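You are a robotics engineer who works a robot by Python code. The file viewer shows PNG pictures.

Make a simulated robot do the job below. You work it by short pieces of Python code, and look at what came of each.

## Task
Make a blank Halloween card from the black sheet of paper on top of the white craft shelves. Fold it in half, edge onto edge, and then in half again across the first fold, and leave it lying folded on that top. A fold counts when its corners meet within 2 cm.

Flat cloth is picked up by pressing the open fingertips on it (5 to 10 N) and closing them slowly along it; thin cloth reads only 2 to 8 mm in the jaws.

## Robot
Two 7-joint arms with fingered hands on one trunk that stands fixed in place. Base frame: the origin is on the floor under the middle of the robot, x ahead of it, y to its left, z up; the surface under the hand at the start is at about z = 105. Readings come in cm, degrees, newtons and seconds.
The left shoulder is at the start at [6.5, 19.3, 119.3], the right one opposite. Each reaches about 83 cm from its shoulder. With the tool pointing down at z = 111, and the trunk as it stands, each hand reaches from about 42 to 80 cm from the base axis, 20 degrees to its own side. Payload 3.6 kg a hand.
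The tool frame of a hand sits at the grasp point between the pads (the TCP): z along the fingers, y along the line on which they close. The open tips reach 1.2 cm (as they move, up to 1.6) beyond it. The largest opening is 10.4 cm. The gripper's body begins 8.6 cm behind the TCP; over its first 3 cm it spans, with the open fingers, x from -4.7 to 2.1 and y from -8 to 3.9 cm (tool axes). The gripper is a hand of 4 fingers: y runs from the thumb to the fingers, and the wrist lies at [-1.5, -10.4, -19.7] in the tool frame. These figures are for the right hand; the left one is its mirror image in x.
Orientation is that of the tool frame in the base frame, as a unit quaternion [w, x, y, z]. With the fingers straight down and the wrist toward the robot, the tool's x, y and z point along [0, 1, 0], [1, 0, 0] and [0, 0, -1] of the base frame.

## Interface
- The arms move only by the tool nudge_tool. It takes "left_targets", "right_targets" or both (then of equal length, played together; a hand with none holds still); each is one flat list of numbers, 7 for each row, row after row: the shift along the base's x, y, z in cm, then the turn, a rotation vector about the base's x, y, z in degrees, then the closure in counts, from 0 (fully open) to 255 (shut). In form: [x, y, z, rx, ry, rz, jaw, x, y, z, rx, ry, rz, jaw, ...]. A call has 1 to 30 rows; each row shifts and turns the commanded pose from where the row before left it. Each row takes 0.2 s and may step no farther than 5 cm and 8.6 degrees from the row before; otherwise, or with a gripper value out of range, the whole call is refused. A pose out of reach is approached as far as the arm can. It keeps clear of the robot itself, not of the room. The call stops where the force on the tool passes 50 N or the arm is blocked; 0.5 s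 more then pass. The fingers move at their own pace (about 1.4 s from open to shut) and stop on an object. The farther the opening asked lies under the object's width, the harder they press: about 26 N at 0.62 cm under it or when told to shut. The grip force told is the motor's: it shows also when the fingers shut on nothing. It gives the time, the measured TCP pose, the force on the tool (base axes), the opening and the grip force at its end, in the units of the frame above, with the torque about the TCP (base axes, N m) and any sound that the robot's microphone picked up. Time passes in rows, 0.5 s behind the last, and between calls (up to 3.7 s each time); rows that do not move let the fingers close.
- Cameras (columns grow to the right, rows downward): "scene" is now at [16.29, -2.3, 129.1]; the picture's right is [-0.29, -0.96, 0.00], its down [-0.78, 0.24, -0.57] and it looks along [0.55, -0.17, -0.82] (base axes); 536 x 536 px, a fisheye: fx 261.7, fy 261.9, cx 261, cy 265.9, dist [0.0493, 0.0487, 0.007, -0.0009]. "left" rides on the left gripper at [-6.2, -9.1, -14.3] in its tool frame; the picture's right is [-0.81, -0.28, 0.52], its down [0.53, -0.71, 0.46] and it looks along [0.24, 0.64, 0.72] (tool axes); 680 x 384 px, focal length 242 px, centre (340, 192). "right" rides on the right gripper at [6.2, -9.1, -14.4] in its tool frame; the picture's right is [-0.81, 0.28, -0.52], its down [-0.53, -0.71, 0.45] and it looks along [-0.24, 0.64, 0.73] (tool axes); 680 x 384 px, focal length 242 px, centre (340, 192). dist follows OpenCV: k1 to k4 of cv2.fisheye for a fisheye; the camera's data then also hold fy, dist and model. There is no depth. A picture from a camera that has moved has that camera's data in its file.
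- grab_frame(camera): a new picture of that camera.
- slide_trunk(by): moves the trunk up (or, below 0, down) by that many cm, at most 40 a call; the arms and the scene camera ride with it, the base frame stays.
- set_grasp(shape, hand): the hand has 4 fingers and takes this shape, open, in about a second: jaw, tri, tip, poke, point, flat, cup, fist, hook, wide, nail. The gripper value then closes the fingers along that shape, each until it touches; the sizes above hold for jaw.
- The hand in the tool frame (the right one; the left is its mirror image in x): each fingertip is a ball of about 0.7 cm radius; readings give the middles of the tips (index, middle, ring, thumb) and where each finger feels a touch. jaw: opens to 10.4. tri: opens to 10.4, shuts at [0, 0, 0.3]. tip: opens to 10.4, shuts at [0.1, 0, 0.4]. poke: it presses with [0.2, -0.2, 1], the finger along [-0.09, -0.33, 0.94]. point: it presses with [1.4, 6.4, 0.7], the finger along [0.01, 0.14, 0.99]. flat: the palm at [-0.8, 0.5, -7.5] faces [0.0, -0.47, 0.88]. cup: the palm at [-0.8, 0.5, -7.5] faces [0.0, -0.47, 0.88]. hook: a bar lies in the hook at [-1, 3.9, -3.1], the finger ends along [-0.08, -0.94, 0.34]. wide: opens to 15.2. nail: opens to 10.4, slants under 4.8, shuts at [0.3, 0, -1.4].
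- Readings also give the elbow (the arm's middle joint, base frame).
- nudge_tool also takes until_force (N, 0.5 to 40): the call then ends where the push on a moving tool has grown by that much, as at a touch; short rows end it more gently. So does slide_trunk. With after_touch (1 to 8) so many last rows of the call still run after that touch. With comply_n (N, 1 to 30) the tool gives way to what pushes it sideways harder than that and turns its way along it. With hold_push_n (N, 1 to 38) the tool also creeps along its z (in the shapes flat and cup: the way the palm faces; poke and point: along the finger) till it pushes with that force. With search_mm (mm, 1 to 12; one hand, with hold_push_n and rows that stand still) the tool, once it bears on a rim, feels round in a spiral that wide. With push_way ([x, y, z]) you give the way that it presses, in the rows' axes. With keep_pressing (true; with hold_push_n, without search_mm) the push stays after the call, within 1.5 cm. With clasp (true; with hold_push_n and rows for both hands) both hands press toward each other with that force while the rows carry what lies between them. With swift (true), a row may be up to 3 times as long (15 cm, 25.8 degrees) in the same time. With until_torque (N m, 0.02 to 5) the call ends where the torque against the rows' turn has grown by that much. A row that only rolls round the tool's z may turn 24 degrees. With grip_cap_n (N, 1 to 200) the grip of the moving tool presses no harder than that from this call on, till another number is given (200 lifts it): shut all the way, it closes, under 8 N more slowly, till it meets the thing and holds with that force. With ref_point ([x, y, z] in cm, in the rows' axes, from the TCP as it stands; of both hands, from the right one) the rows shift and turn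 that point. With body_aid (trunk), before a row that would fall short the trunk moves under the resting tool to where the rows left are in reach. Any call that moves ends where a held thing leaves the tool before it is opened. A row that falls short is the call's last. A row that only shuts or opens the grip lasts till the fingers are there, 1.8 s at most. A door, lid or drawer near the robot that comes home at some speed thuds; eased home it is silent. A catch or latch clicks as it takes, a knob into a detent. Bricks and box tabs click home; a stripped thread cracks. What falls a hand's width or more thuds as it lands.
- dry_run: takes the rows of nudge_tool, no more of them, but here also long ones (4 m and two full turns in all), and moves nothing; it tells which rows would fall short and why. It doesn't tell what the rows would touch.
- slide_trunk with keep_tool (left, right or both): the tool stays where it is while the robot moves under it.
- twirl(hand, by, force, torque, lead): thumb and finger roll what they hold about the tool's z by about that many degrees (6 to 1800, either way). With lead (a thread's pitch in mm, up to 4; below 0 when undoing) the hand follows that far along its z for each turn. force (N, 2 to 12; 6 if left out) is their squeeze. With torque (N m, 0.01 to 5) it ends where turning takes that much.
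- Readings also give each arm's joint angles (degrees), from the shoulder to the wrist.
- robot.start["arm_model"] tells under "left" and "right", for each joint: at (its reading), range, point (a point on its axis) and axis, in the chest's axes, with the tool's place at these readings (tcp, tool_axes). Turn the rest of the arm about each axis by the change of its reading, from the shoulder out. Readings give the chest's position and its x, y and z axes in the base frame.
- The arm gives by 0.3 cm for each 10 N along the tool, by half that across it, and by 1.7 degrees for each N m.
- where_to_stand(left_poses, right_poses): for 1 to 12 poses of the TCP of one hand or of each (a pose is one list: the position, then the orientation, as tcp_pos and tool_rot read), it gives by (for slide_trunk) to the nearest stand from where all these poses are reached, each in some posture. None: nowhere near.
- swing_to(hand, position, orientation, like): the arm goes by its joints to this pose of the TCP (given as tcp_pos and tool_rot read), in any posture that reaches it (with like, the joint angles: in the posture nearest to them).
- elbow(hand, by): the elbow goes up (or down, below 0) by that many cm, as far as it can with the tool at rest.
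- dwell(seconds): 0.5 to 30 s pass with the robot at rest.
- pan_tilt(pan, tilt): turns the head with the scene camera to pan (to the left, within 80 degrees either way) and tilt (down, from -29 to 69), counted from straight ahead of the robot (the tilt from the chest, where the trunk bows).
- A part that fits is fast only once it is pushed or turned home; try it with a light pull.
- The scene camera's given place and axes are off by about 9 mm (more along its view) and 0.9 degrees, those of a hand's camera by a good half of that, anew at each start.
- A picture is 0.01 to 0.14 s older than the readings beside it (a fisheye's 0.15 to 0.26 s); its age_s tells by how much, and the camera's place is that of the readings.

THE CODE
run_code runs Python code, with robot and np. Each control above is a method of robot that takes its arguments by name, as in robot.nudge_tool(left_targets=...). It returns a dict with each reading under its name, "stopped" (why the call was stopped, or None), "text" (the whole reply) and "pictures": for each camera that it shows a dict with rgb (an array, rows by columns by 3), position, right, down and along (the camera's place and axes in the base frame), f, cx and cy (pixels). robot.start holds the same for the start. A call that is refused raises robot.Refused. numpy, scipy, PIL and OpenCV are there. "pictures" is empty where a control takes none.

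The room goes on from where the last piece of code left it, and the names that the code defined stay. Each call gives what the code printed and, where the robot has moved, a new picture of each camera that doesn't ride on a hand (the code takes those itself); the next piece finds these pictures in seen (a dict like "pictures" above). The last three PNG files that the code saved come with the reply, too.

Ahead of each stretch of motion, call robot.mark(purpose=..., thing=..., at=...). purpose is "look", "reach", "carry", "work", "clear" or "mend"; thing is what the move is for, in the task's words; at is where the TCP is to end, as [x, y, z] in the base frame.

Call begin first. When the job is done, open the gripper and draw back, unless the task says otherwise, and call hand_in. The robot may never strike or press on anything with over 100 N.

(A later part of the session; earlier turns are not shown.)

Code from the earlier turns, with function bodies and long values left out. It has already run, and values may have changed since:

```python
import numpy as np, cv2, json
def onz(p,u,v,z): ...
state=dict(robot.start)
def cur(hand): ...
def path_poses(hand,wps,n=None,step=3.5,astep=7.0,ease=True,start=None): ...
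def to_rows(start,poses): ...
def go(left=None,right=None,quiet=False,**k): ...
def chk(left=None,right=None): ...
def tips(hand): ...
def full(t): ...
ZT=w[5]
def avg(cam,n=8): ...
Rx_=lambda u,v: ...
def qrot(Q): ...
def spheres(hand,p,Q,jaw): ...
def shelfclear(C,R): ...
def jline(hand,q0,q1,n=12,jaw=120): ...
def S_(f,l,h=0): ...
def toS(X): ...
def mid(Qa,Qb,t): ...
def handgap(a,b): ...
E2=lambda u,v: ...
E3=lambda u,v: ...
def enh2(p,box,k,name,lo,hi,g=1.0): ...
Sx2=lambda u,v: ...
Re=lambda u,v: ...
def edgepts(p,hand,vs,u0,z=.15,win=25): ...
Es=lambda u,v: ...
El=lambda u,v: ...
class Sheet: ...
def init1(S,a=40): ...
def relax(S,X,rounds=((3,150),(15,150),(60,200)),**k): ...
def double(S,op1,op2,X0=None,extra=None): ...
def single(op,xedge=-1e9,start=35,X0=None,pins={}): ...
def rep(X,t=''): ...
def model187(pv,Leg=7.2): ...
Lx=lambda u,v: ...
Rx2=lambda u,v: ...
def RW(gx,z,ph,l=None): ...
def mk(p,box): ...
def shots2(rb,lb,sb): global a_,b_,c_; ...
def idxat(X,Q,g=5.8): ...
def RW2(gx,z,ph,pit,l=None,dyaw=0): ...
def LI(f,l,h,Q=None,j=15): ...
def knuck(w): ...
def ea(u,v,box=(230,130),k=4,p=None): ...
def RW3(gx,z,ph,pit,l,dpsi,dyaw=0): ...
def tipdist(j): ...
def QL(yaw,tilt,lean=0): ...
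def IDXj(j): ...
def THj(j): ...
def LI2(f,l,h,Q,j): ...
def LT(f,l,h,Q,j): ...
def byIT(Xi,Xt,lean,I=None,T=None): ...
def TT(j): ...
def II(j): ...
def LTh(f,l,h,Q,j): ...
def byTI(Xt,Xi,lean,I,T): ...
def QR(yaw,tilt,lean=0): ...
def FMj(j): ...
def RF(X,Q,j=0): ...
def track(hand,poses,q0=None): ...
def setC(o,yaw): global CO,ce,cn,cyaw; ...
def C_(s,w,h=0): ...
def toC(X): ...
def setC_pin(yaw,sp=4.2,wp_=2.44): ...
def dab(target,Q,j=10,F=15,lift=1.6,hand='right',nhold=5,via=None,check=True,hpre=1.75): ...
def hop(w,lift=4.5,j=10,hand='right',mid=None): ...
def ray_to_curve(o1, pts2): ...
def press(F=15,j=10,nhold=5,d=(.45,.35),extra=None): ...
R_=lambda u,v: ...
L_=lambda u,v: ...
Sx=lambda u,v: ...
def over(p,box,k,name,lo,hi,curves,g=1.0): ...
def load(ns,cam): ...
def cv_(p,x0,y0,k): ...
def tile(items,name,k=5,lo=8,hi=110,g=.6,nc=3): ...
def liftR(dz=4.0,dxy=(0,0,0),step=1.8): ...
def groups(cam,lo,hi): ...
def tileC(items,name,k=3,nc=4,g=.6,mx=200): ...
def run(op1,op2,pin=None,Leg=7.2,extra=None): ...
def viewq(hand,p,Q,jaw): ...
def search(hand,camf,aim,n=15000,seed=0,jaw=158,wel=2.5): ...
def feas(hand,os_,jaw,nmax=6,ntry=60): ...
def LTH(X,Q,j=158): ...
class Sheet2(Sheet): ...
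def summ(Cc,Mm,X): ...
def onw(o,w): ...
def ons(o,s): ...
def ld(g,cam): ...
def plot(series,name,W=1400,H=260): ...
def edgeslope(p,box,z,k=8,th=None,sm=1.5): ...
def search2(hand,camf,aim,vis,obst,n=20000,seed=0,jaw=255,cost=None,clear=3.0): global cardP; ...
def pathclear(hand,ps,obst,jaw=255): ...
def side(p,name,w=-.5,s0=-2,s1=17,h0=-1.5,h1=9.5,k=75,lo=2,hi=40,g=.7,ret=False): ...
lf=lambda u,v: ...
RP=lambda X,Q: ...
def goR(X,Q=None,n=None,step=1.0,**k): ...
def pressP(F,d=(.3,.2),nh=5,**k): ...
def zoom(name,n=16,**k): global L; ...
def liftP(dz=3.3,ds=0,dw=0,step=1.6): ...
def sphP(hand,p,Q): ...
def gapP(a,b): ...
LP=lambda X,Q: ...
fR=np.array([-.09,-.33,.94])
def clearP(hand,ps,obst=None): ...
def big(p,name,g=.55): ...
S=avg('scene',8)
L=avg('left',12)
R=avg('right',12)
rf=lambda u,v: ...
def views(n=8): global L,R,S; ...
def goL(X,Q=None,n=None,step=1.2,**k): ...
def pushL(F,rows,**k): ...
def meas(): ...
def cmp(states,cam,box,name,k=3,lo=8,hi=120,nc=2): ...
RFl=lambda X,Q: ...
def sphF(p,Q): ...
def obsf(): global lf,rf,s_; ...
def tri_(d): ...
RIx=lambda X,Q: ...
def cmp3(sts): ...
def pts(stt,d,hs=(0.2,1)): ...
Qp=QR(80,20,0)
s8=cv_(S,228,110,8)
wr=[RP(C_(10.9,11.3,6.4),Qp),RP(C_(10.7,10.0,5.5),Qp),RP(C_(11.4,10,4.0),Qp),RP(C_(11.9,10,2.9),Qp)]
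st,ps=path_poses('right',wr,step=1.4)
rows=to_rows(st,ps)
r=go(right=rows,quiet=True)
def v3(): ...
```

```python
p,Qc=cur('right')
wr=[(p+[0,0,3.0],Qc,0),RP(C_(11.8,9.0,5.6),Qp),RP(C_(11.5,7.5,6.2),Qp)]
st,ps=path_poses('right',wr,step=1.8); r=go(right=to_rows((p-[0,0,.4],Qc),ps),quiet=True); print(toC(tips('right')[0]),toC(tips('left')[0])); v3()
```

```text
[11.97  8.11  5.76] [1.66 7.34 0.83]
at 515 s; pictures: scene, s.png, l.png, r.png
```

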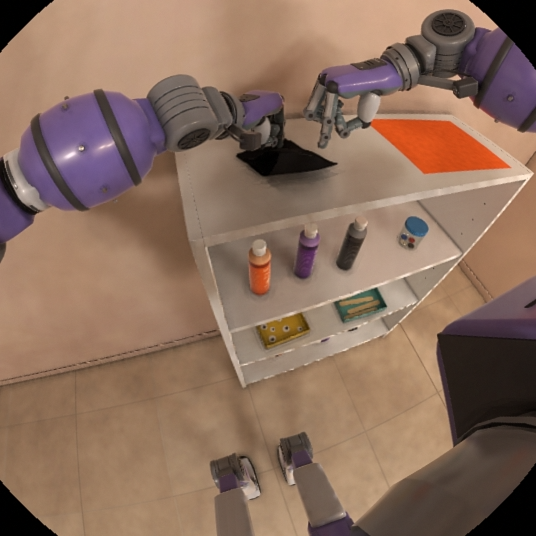

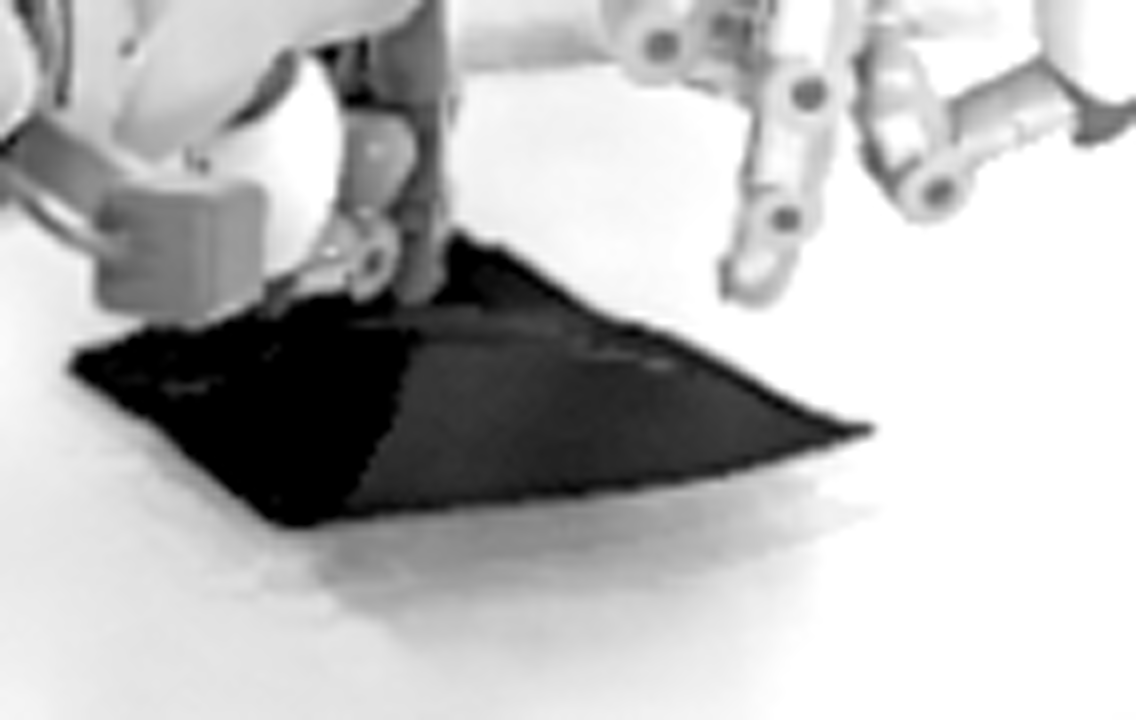

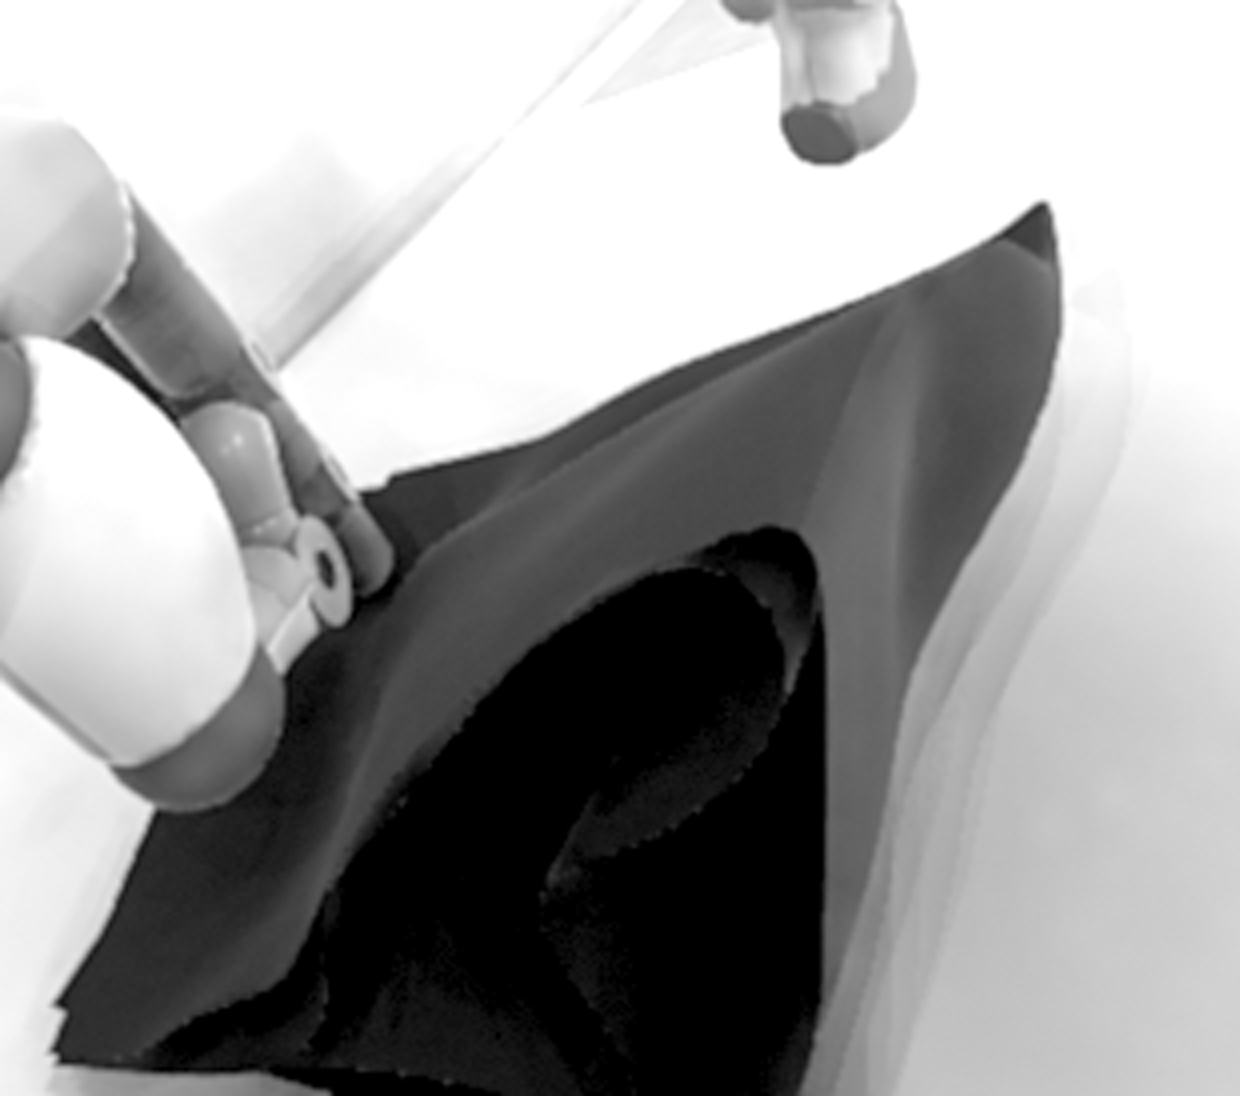

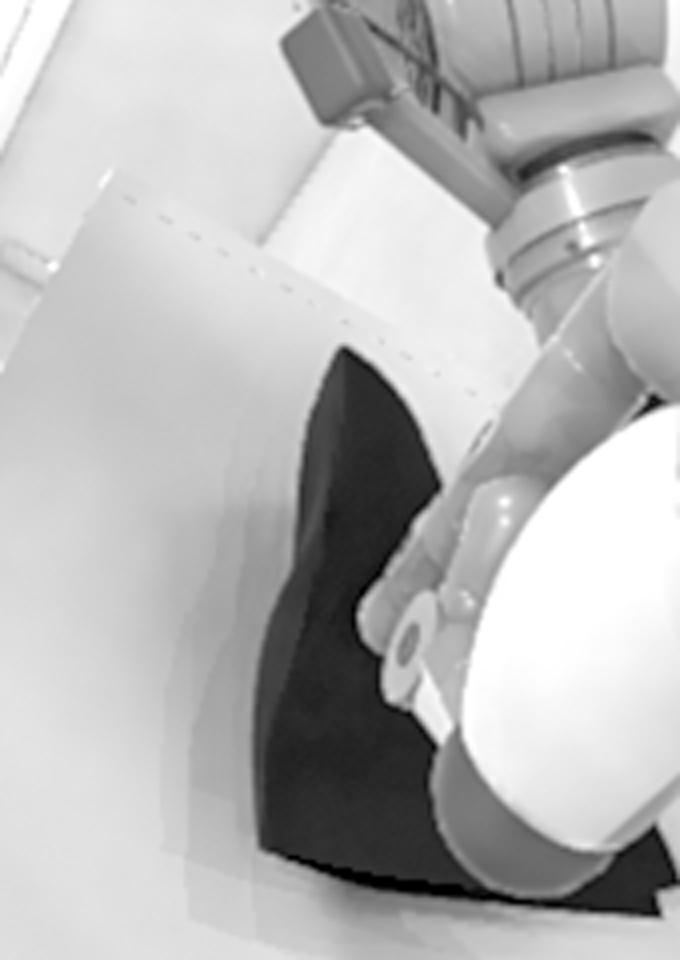

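```python
L=avg('left',24); side(L,'a.png',w=0.3,lo=0,hi=30,g=.55,h1=8,s0=-2,s1=15,k=85)
l4=cv_(L,250,110,4); r4_=cv_(R,230,90,4); s8=cv_(S,228,110,8)
tri_({'nose':(l4(778,526),r4_(345,345),s8(410,338)),'apex':(l4(1046,200),r4_(258,848),s8(878,430))})
for nm,ob in (('tfr',r4_(680,885)),('lfr',r4_(661,917))): print(nm,[toC(onz(*ob,ZT+h)) for h in (.2,.7,1.2)])
```

```text
nose [ 45.53 -14.26 110.81] [12.    0.79  6.04] [0.13, 0.18, 0.15]
apex [ 46.53 -24.62 106.87] [13.04 11.15  2.1 ] [0.19, 0.14, 0.06]
tfr [array([-0.57, 10.24,  0.2 ]), array([ 0.11, 10.5 ,  0.7 ]), array([ 0.79, 10.75,  1.2 ])]
lfr [array([ 0.67, 11.1 ,  0.2 ]), array([ 1.31, 11.33,  0.7 ]), array([ 1.95, 11.55,  1.2 ])]
at 515 s; pictures: a.png
```

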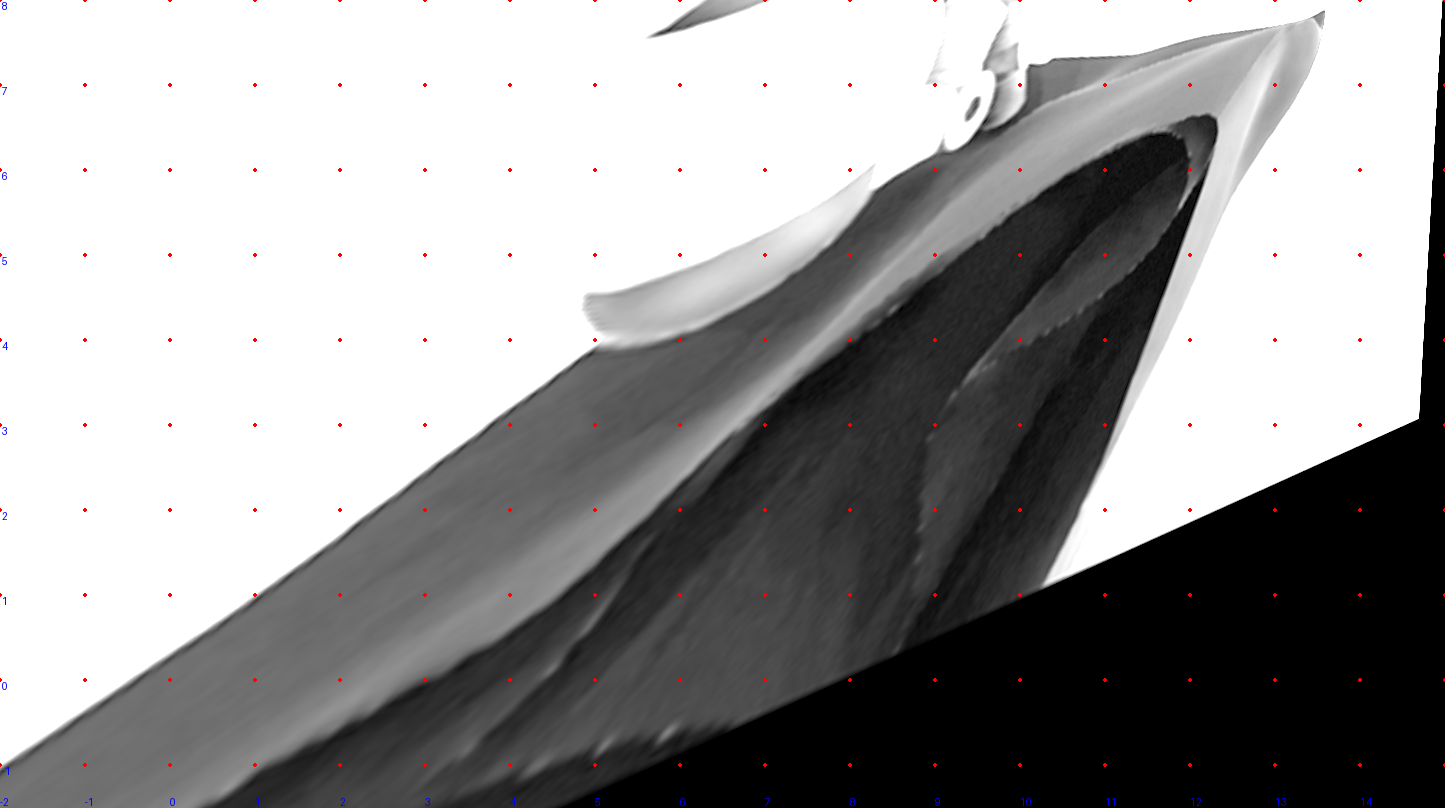

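```python
for ang in [(80,20,0),(80,20,-15),(80,20,-25),(65,24,-15),(50,24,-10),(90,28,-20)]:
    Q=QR(*ang); f=Q@fR
    g=[gapP(cur('left'),RP(C_(*x),Q)) for x in [(9.3,3.7,5.3),(10,3.2,1),(12.3,1.2,3.5),(12.9,.9,1),(10,1.2,1)]]
    st,ps=path_poses('right',[RP(C_(9.3,3.7,5.6),Q),RP(C_(10,3.2,1),Q),RP(C_(12.9,.9,1),Q)],step=2.5); C,Rr=sphP('right',*ps[-1][:2])
    print(ang,np.round([-f@ce,-f@cn,f[2]],2),g,'thumb',toC(C[13]),'cam',toC(C[-1]),full(chk(right=to_rows(st,ps)))[:100])
C,Rr=sphP('left',*cur('left')); print([toC(c) for c in C[13:]])
```

```text
(80, 20, 0) [-0.09  0.02 -1.  ] [0.6, 0.9, 0.7, 0.7, -0.3] thumb [15.29  4.06  3.65] cam [23.55 11.74 11.67] every row is in reach
(80, 20, -15) [-0.33  0.11 -0.94] [1.4, 1.5, 0.1, 0.7, -0.0] thumb [15.9   3.83  3.28] cam [25.93 10.81  9.75] every row is in reach
(80, 20, -25) [-0.47  0.17 -0.86] [2.1, 1.6, -0.3, 0.6, -0.3] thumb [16.24  3.69  2.95] cam [27.22 10.31  8.14] every row is in reach
(65, 24, -15) [-0.33  0.14 -0.94] [2.2, 1.7, 0.3, 0.6, -0.3] thumb [16.6   3.14  3.02] cam [28.26  7.83  8.79] every row is in reach
(50, 24, -10) [-0.23  0.15 -0.96] [2.4, 1.5, 0.1, -0.0, -0.4] thumb [16.94  2.24  3.16] cam [29.09  4.17  9.48] every row is in reach
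(90, 28, -20) [-0.44 -0.06 -0.89] [2.1, 2.1, 0.5, 1.2, 1.4] thumb [15.41  4.63  2.6 ] cam [24.3  14.24  7.05] every row is in reach
[array([3.79, 4.92, 3.01]), array([4.88, 1.97, 4.5 ]), array([4.1 , 0.87, 7.2 ]), array([ 2.42,  0.77, 10.42]), array([ 4.91, -4.31, 11.11]), array([  7.8 , -10.27,  12.62]), array([13.07, -3.18,  9.3 ])]
at 515 s; pictures: scene
```

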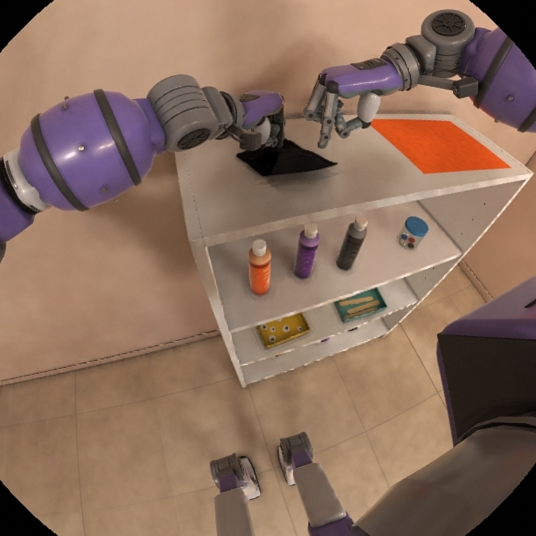

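```python
Qp=QR(88,28,-18)
wr=[RP(C_(11.1,7.3,5.0),Qp),RP(C_(11.7,7.2,3.6),Qp),RP(C_(12.15,7.1,2.3),Qp),RP(C_(12.35,7.1,1.4),Qp)]
st,ps=path_poses('right',wr,step=1.1); r=go(right=to_rows(st,ps),quiet=True); print(r['stopped'],toC(tips('right')[0]),state['right_contact_force'])
pressP(15,d=(.3,.25),nh=3); print(toC(tips('left')[0])); v3()
```

```text
None [12.27  7.23  1.51] [2.1, -1.1, 4.0]
518.4 None [0.99, -0.76, 12.27] [0.5, -1.5, 14.3] [12.14  7.12  1.07]
[1.67 7.37 0.77]
at 518 s; pictures: scene, s.png, l.png, r.png
```

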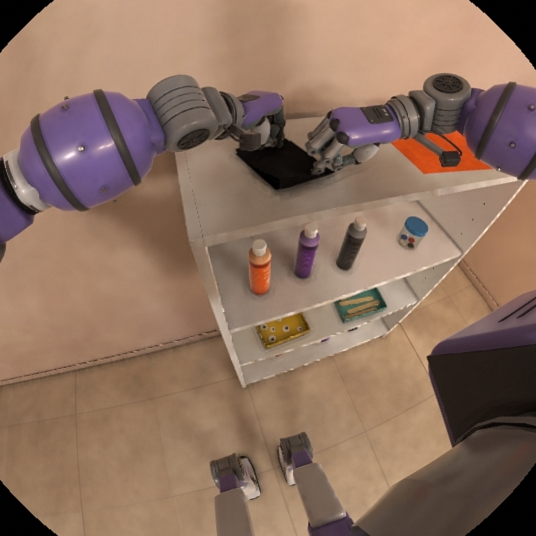

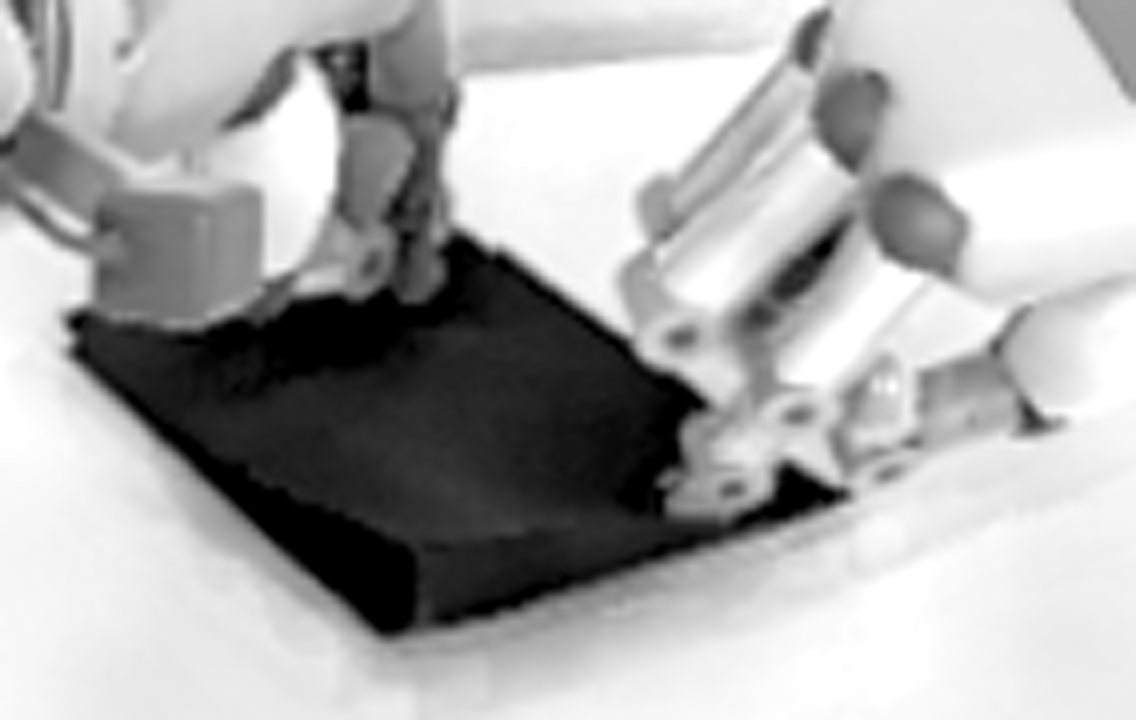

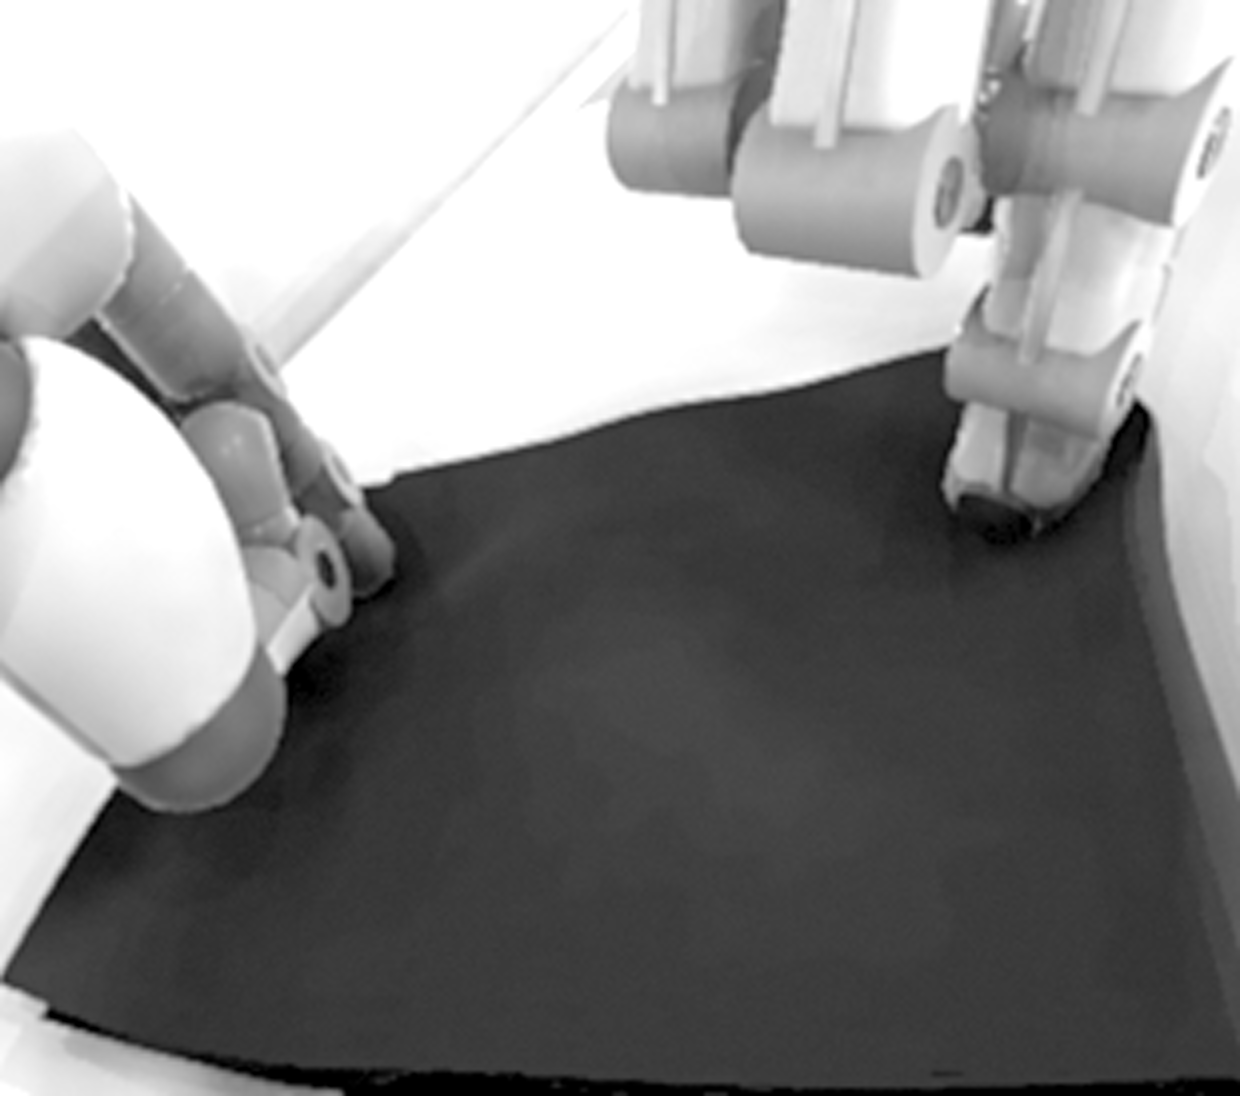

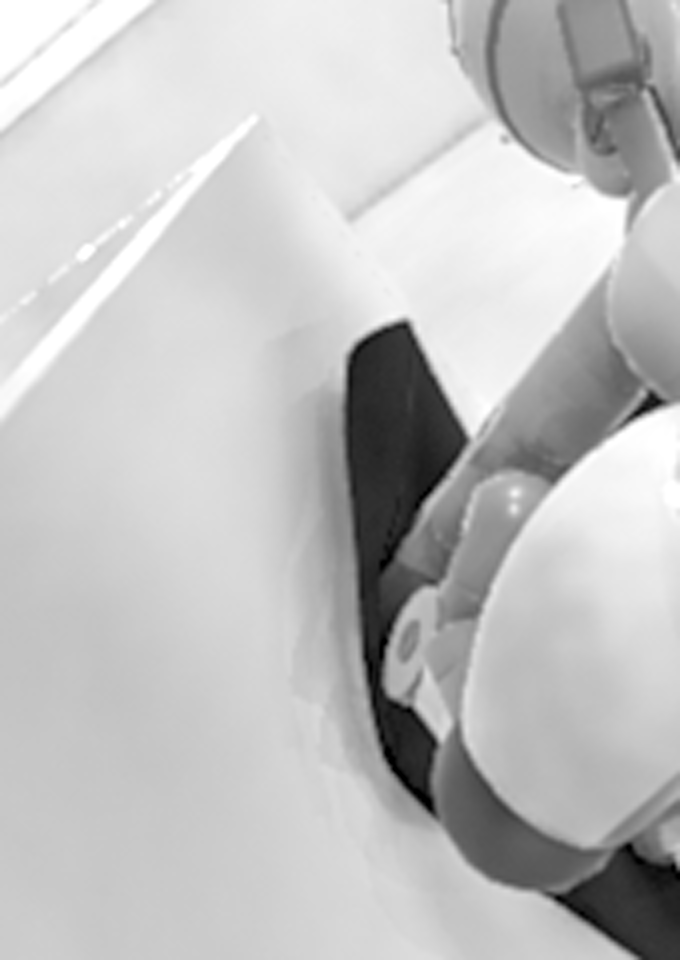

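```python
p,Qc=cur('right')
wr=[(p+[0,0,3.2],Qc,0),RP(C_(11.9,6.0,5.4),Qp),RP(C_(11.6,4.0,5.7),Qp)]
st,ps=path_poses('right',wr,step=1.8); print([gapP(cur('left'),x) for x in ps]); r=go(right=to_rows((p-[0,0,.4],Qc),ps),quiet=True); print(toC(tips('right')[0]),toC(tips('left')[0])); v3()
```

```text
[6.2, 6.2, 6.1, 5.4, 4.4, 3.6]
[11.82  4.65  5.16] [1.62 7.29 0.91]
at 520 s; pictures: scene, s.png, l.png, r.png
```

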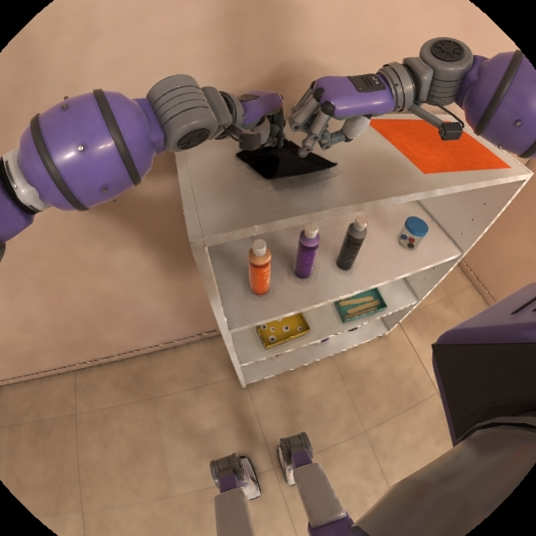

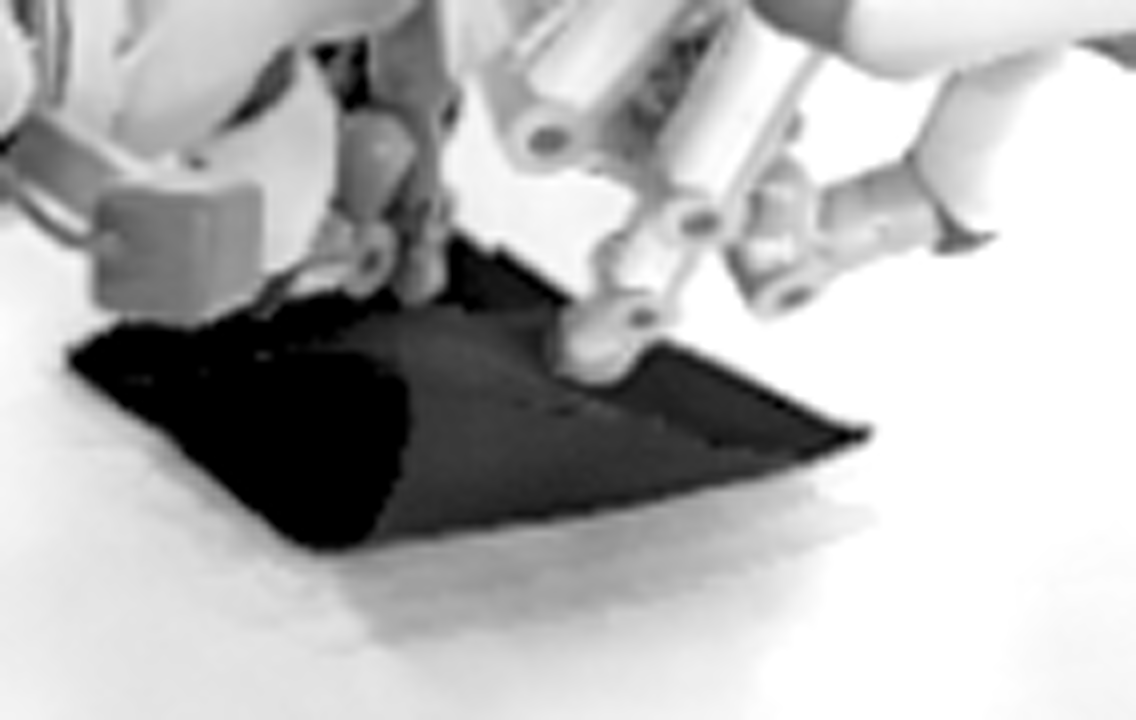

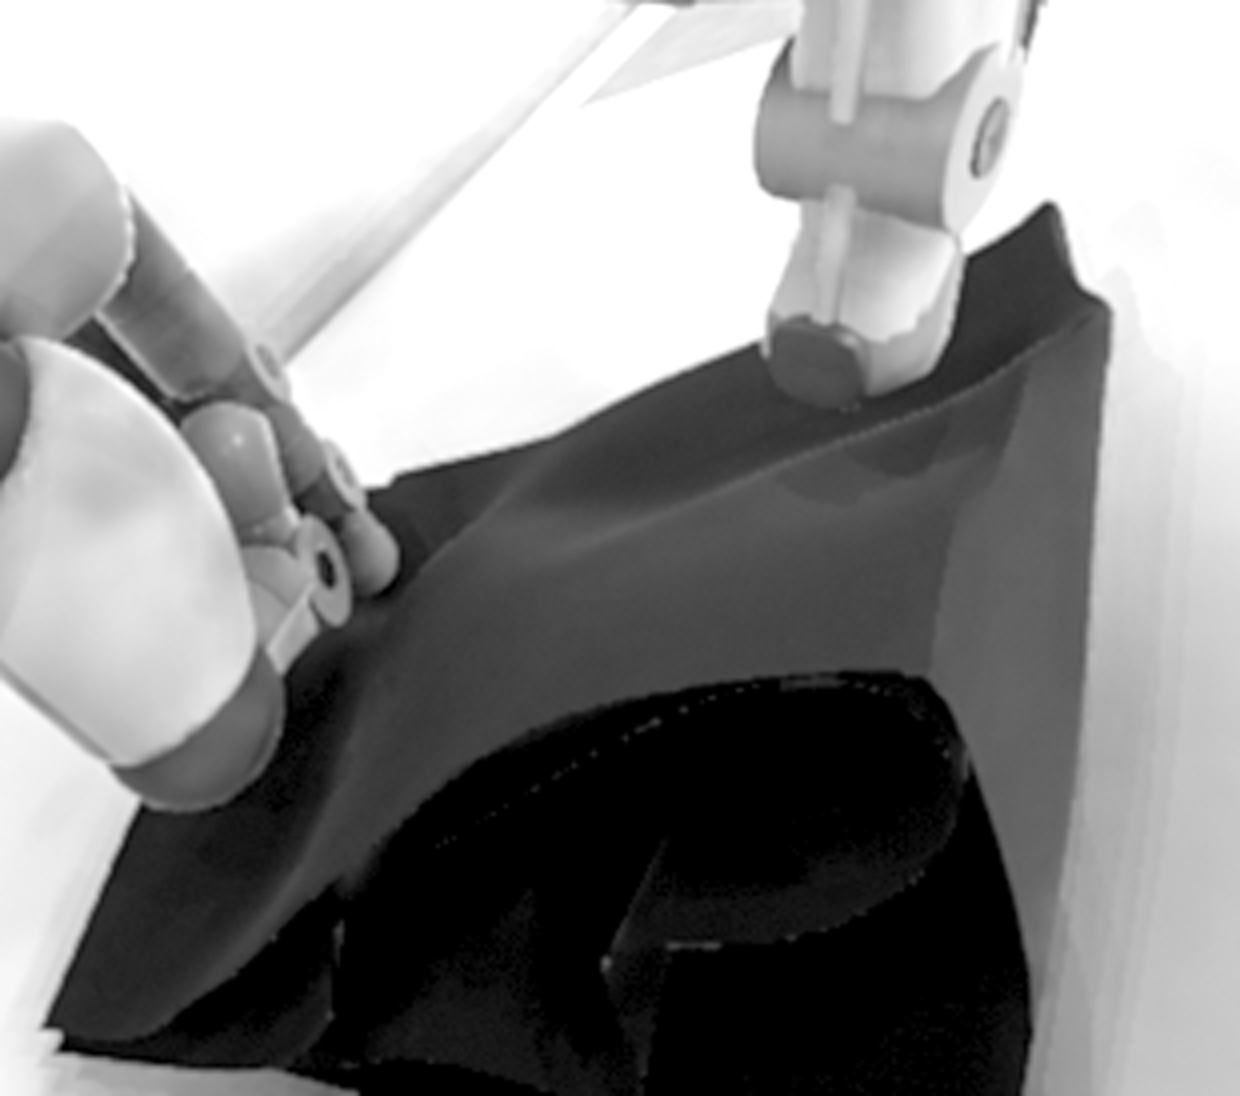

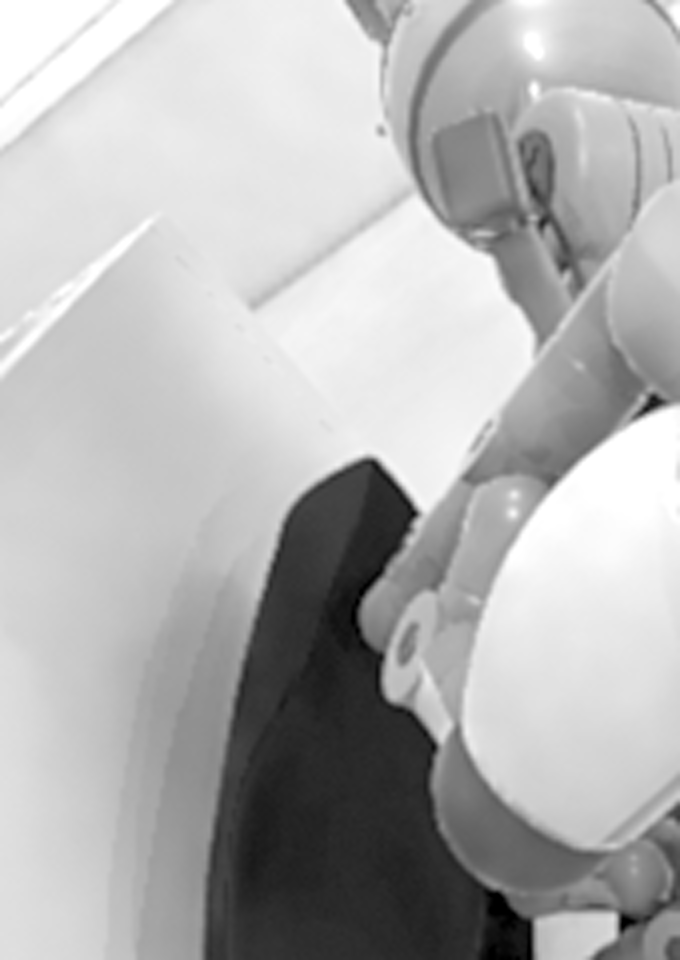

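```python
import inspect,time
views(); v3()
```

```text
at 520 s; pictures: s.png, l.png, r.png
```

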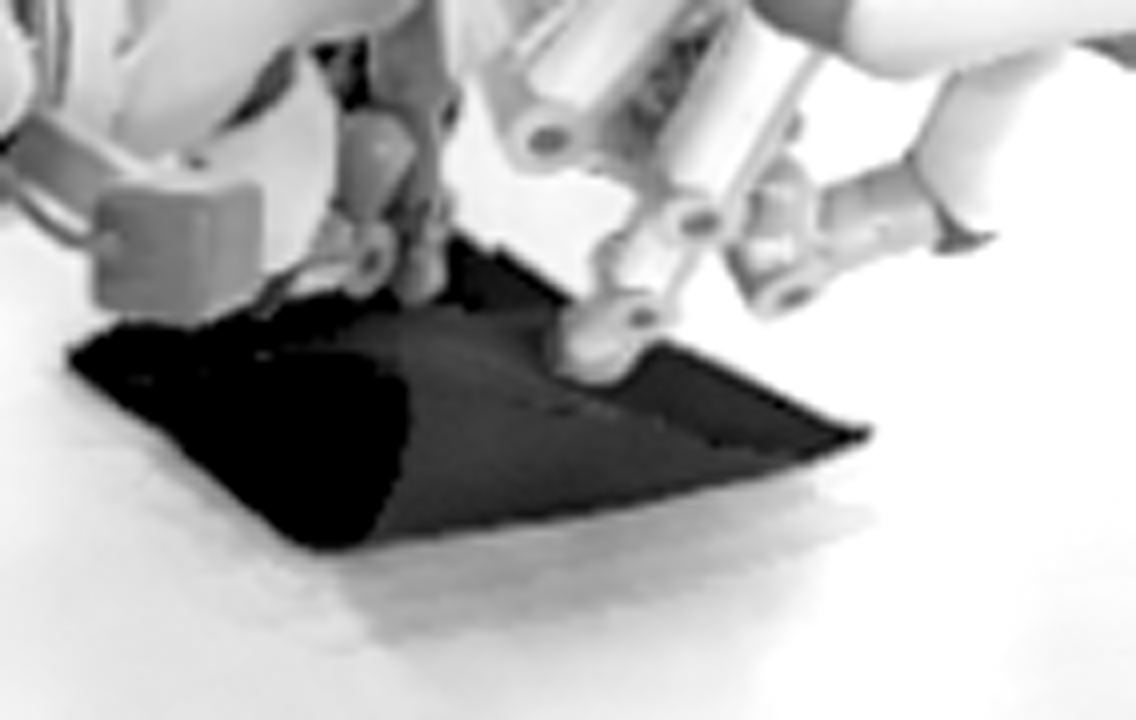

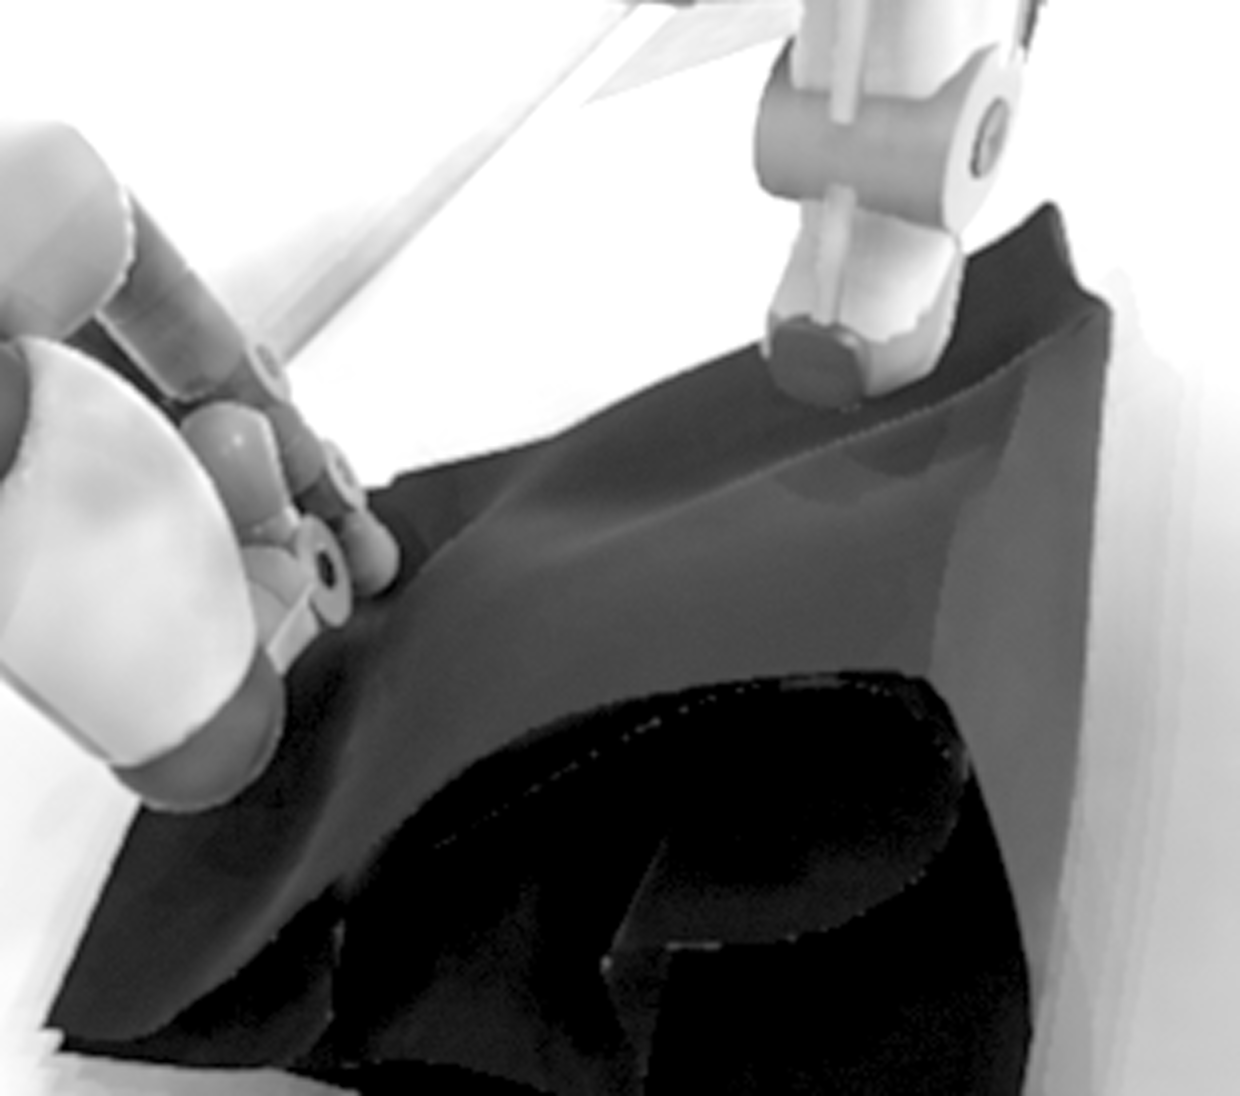

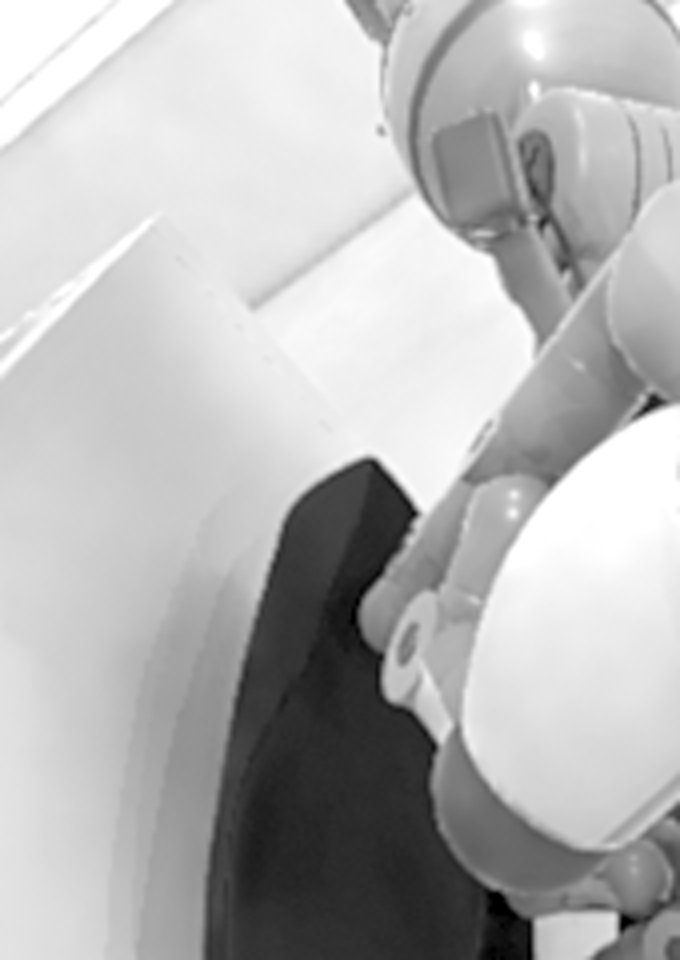

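```python
print(toC(tips('right')[0]),toC(tips('left')[0]),state['left_contact_force'],state['right_contact_force'])
side(L,'a.png',w=0,s0=-2,s1=17,h0=-1.5,h1=8,k=60,lo=1,hi=30,g=.6)
enh2(L,(200,180,600,384),3,'b.png',1,25,.7)
print(toC(L['position']))
```

```text
[11.82  4.65  5.16] [1.62 7.29 0.91] [0.8, -0.1, 13.6] [-0.2, -0.8, 0.2]
[13.89 -3.26  9.68]
at 520 s; pictures: a.png, b.png
```

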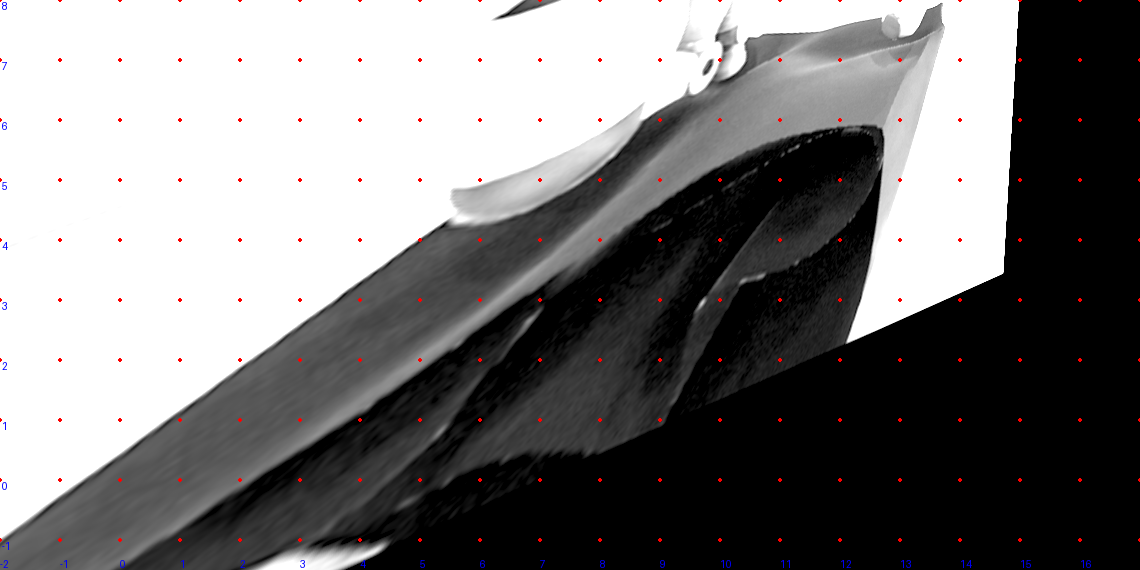

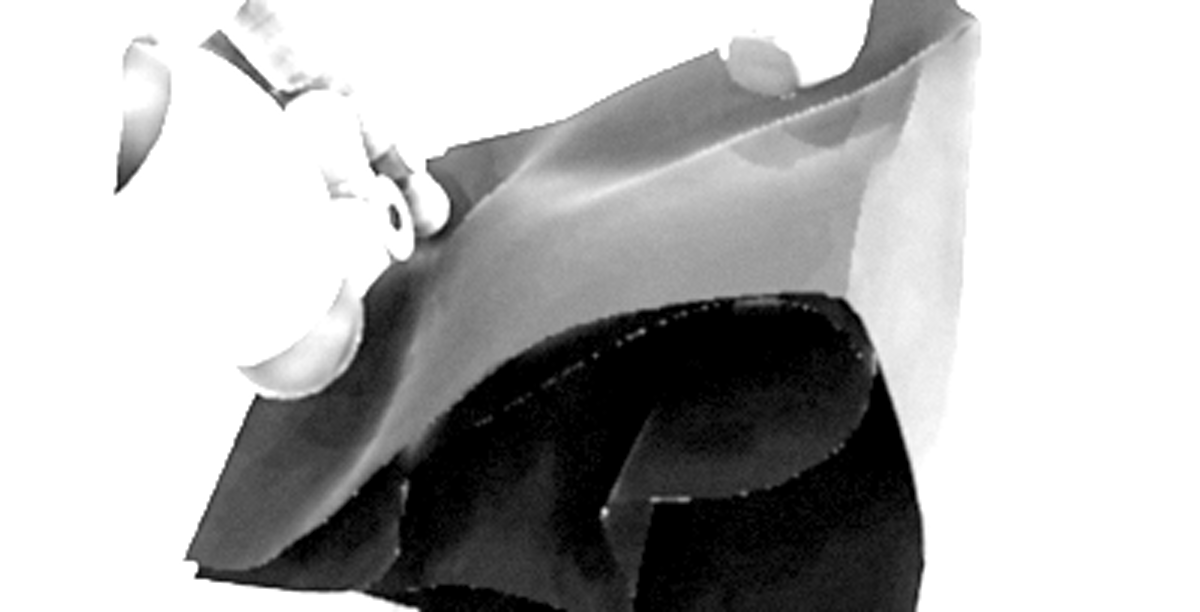

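```python
robot.mark(purpose='work',thing='second fold of the black sheet',at=list(RP(C_(12.4,4.0,1.0),Qp)[0]))
print(gapP(cur('left'),RP(C_(12.2,4.1,2.6),Qp)))
st,ps=path_poses('right',[RP(C_(11.8,4.2,4.3),Qp),RP(C_(12.2,4.1,2.7),Qp)],step=.7)
r=go(right=to_rows(st,ps),quiet=True); print(r['time'],state['right_contact_force'],state['left_contact_force'],toC(tips('right')[0]))
v3(); enh2(L,(200,150,600,384),3,'r.png',1,35,.7)
```

```text
3.6
521.8 [0.4, 0.5, -0.3] [-1.0, -0.3, 13.9] [12.57  4.6   2.56]
at 522 s; pictures: scene, s.png, l.png, r.png
```

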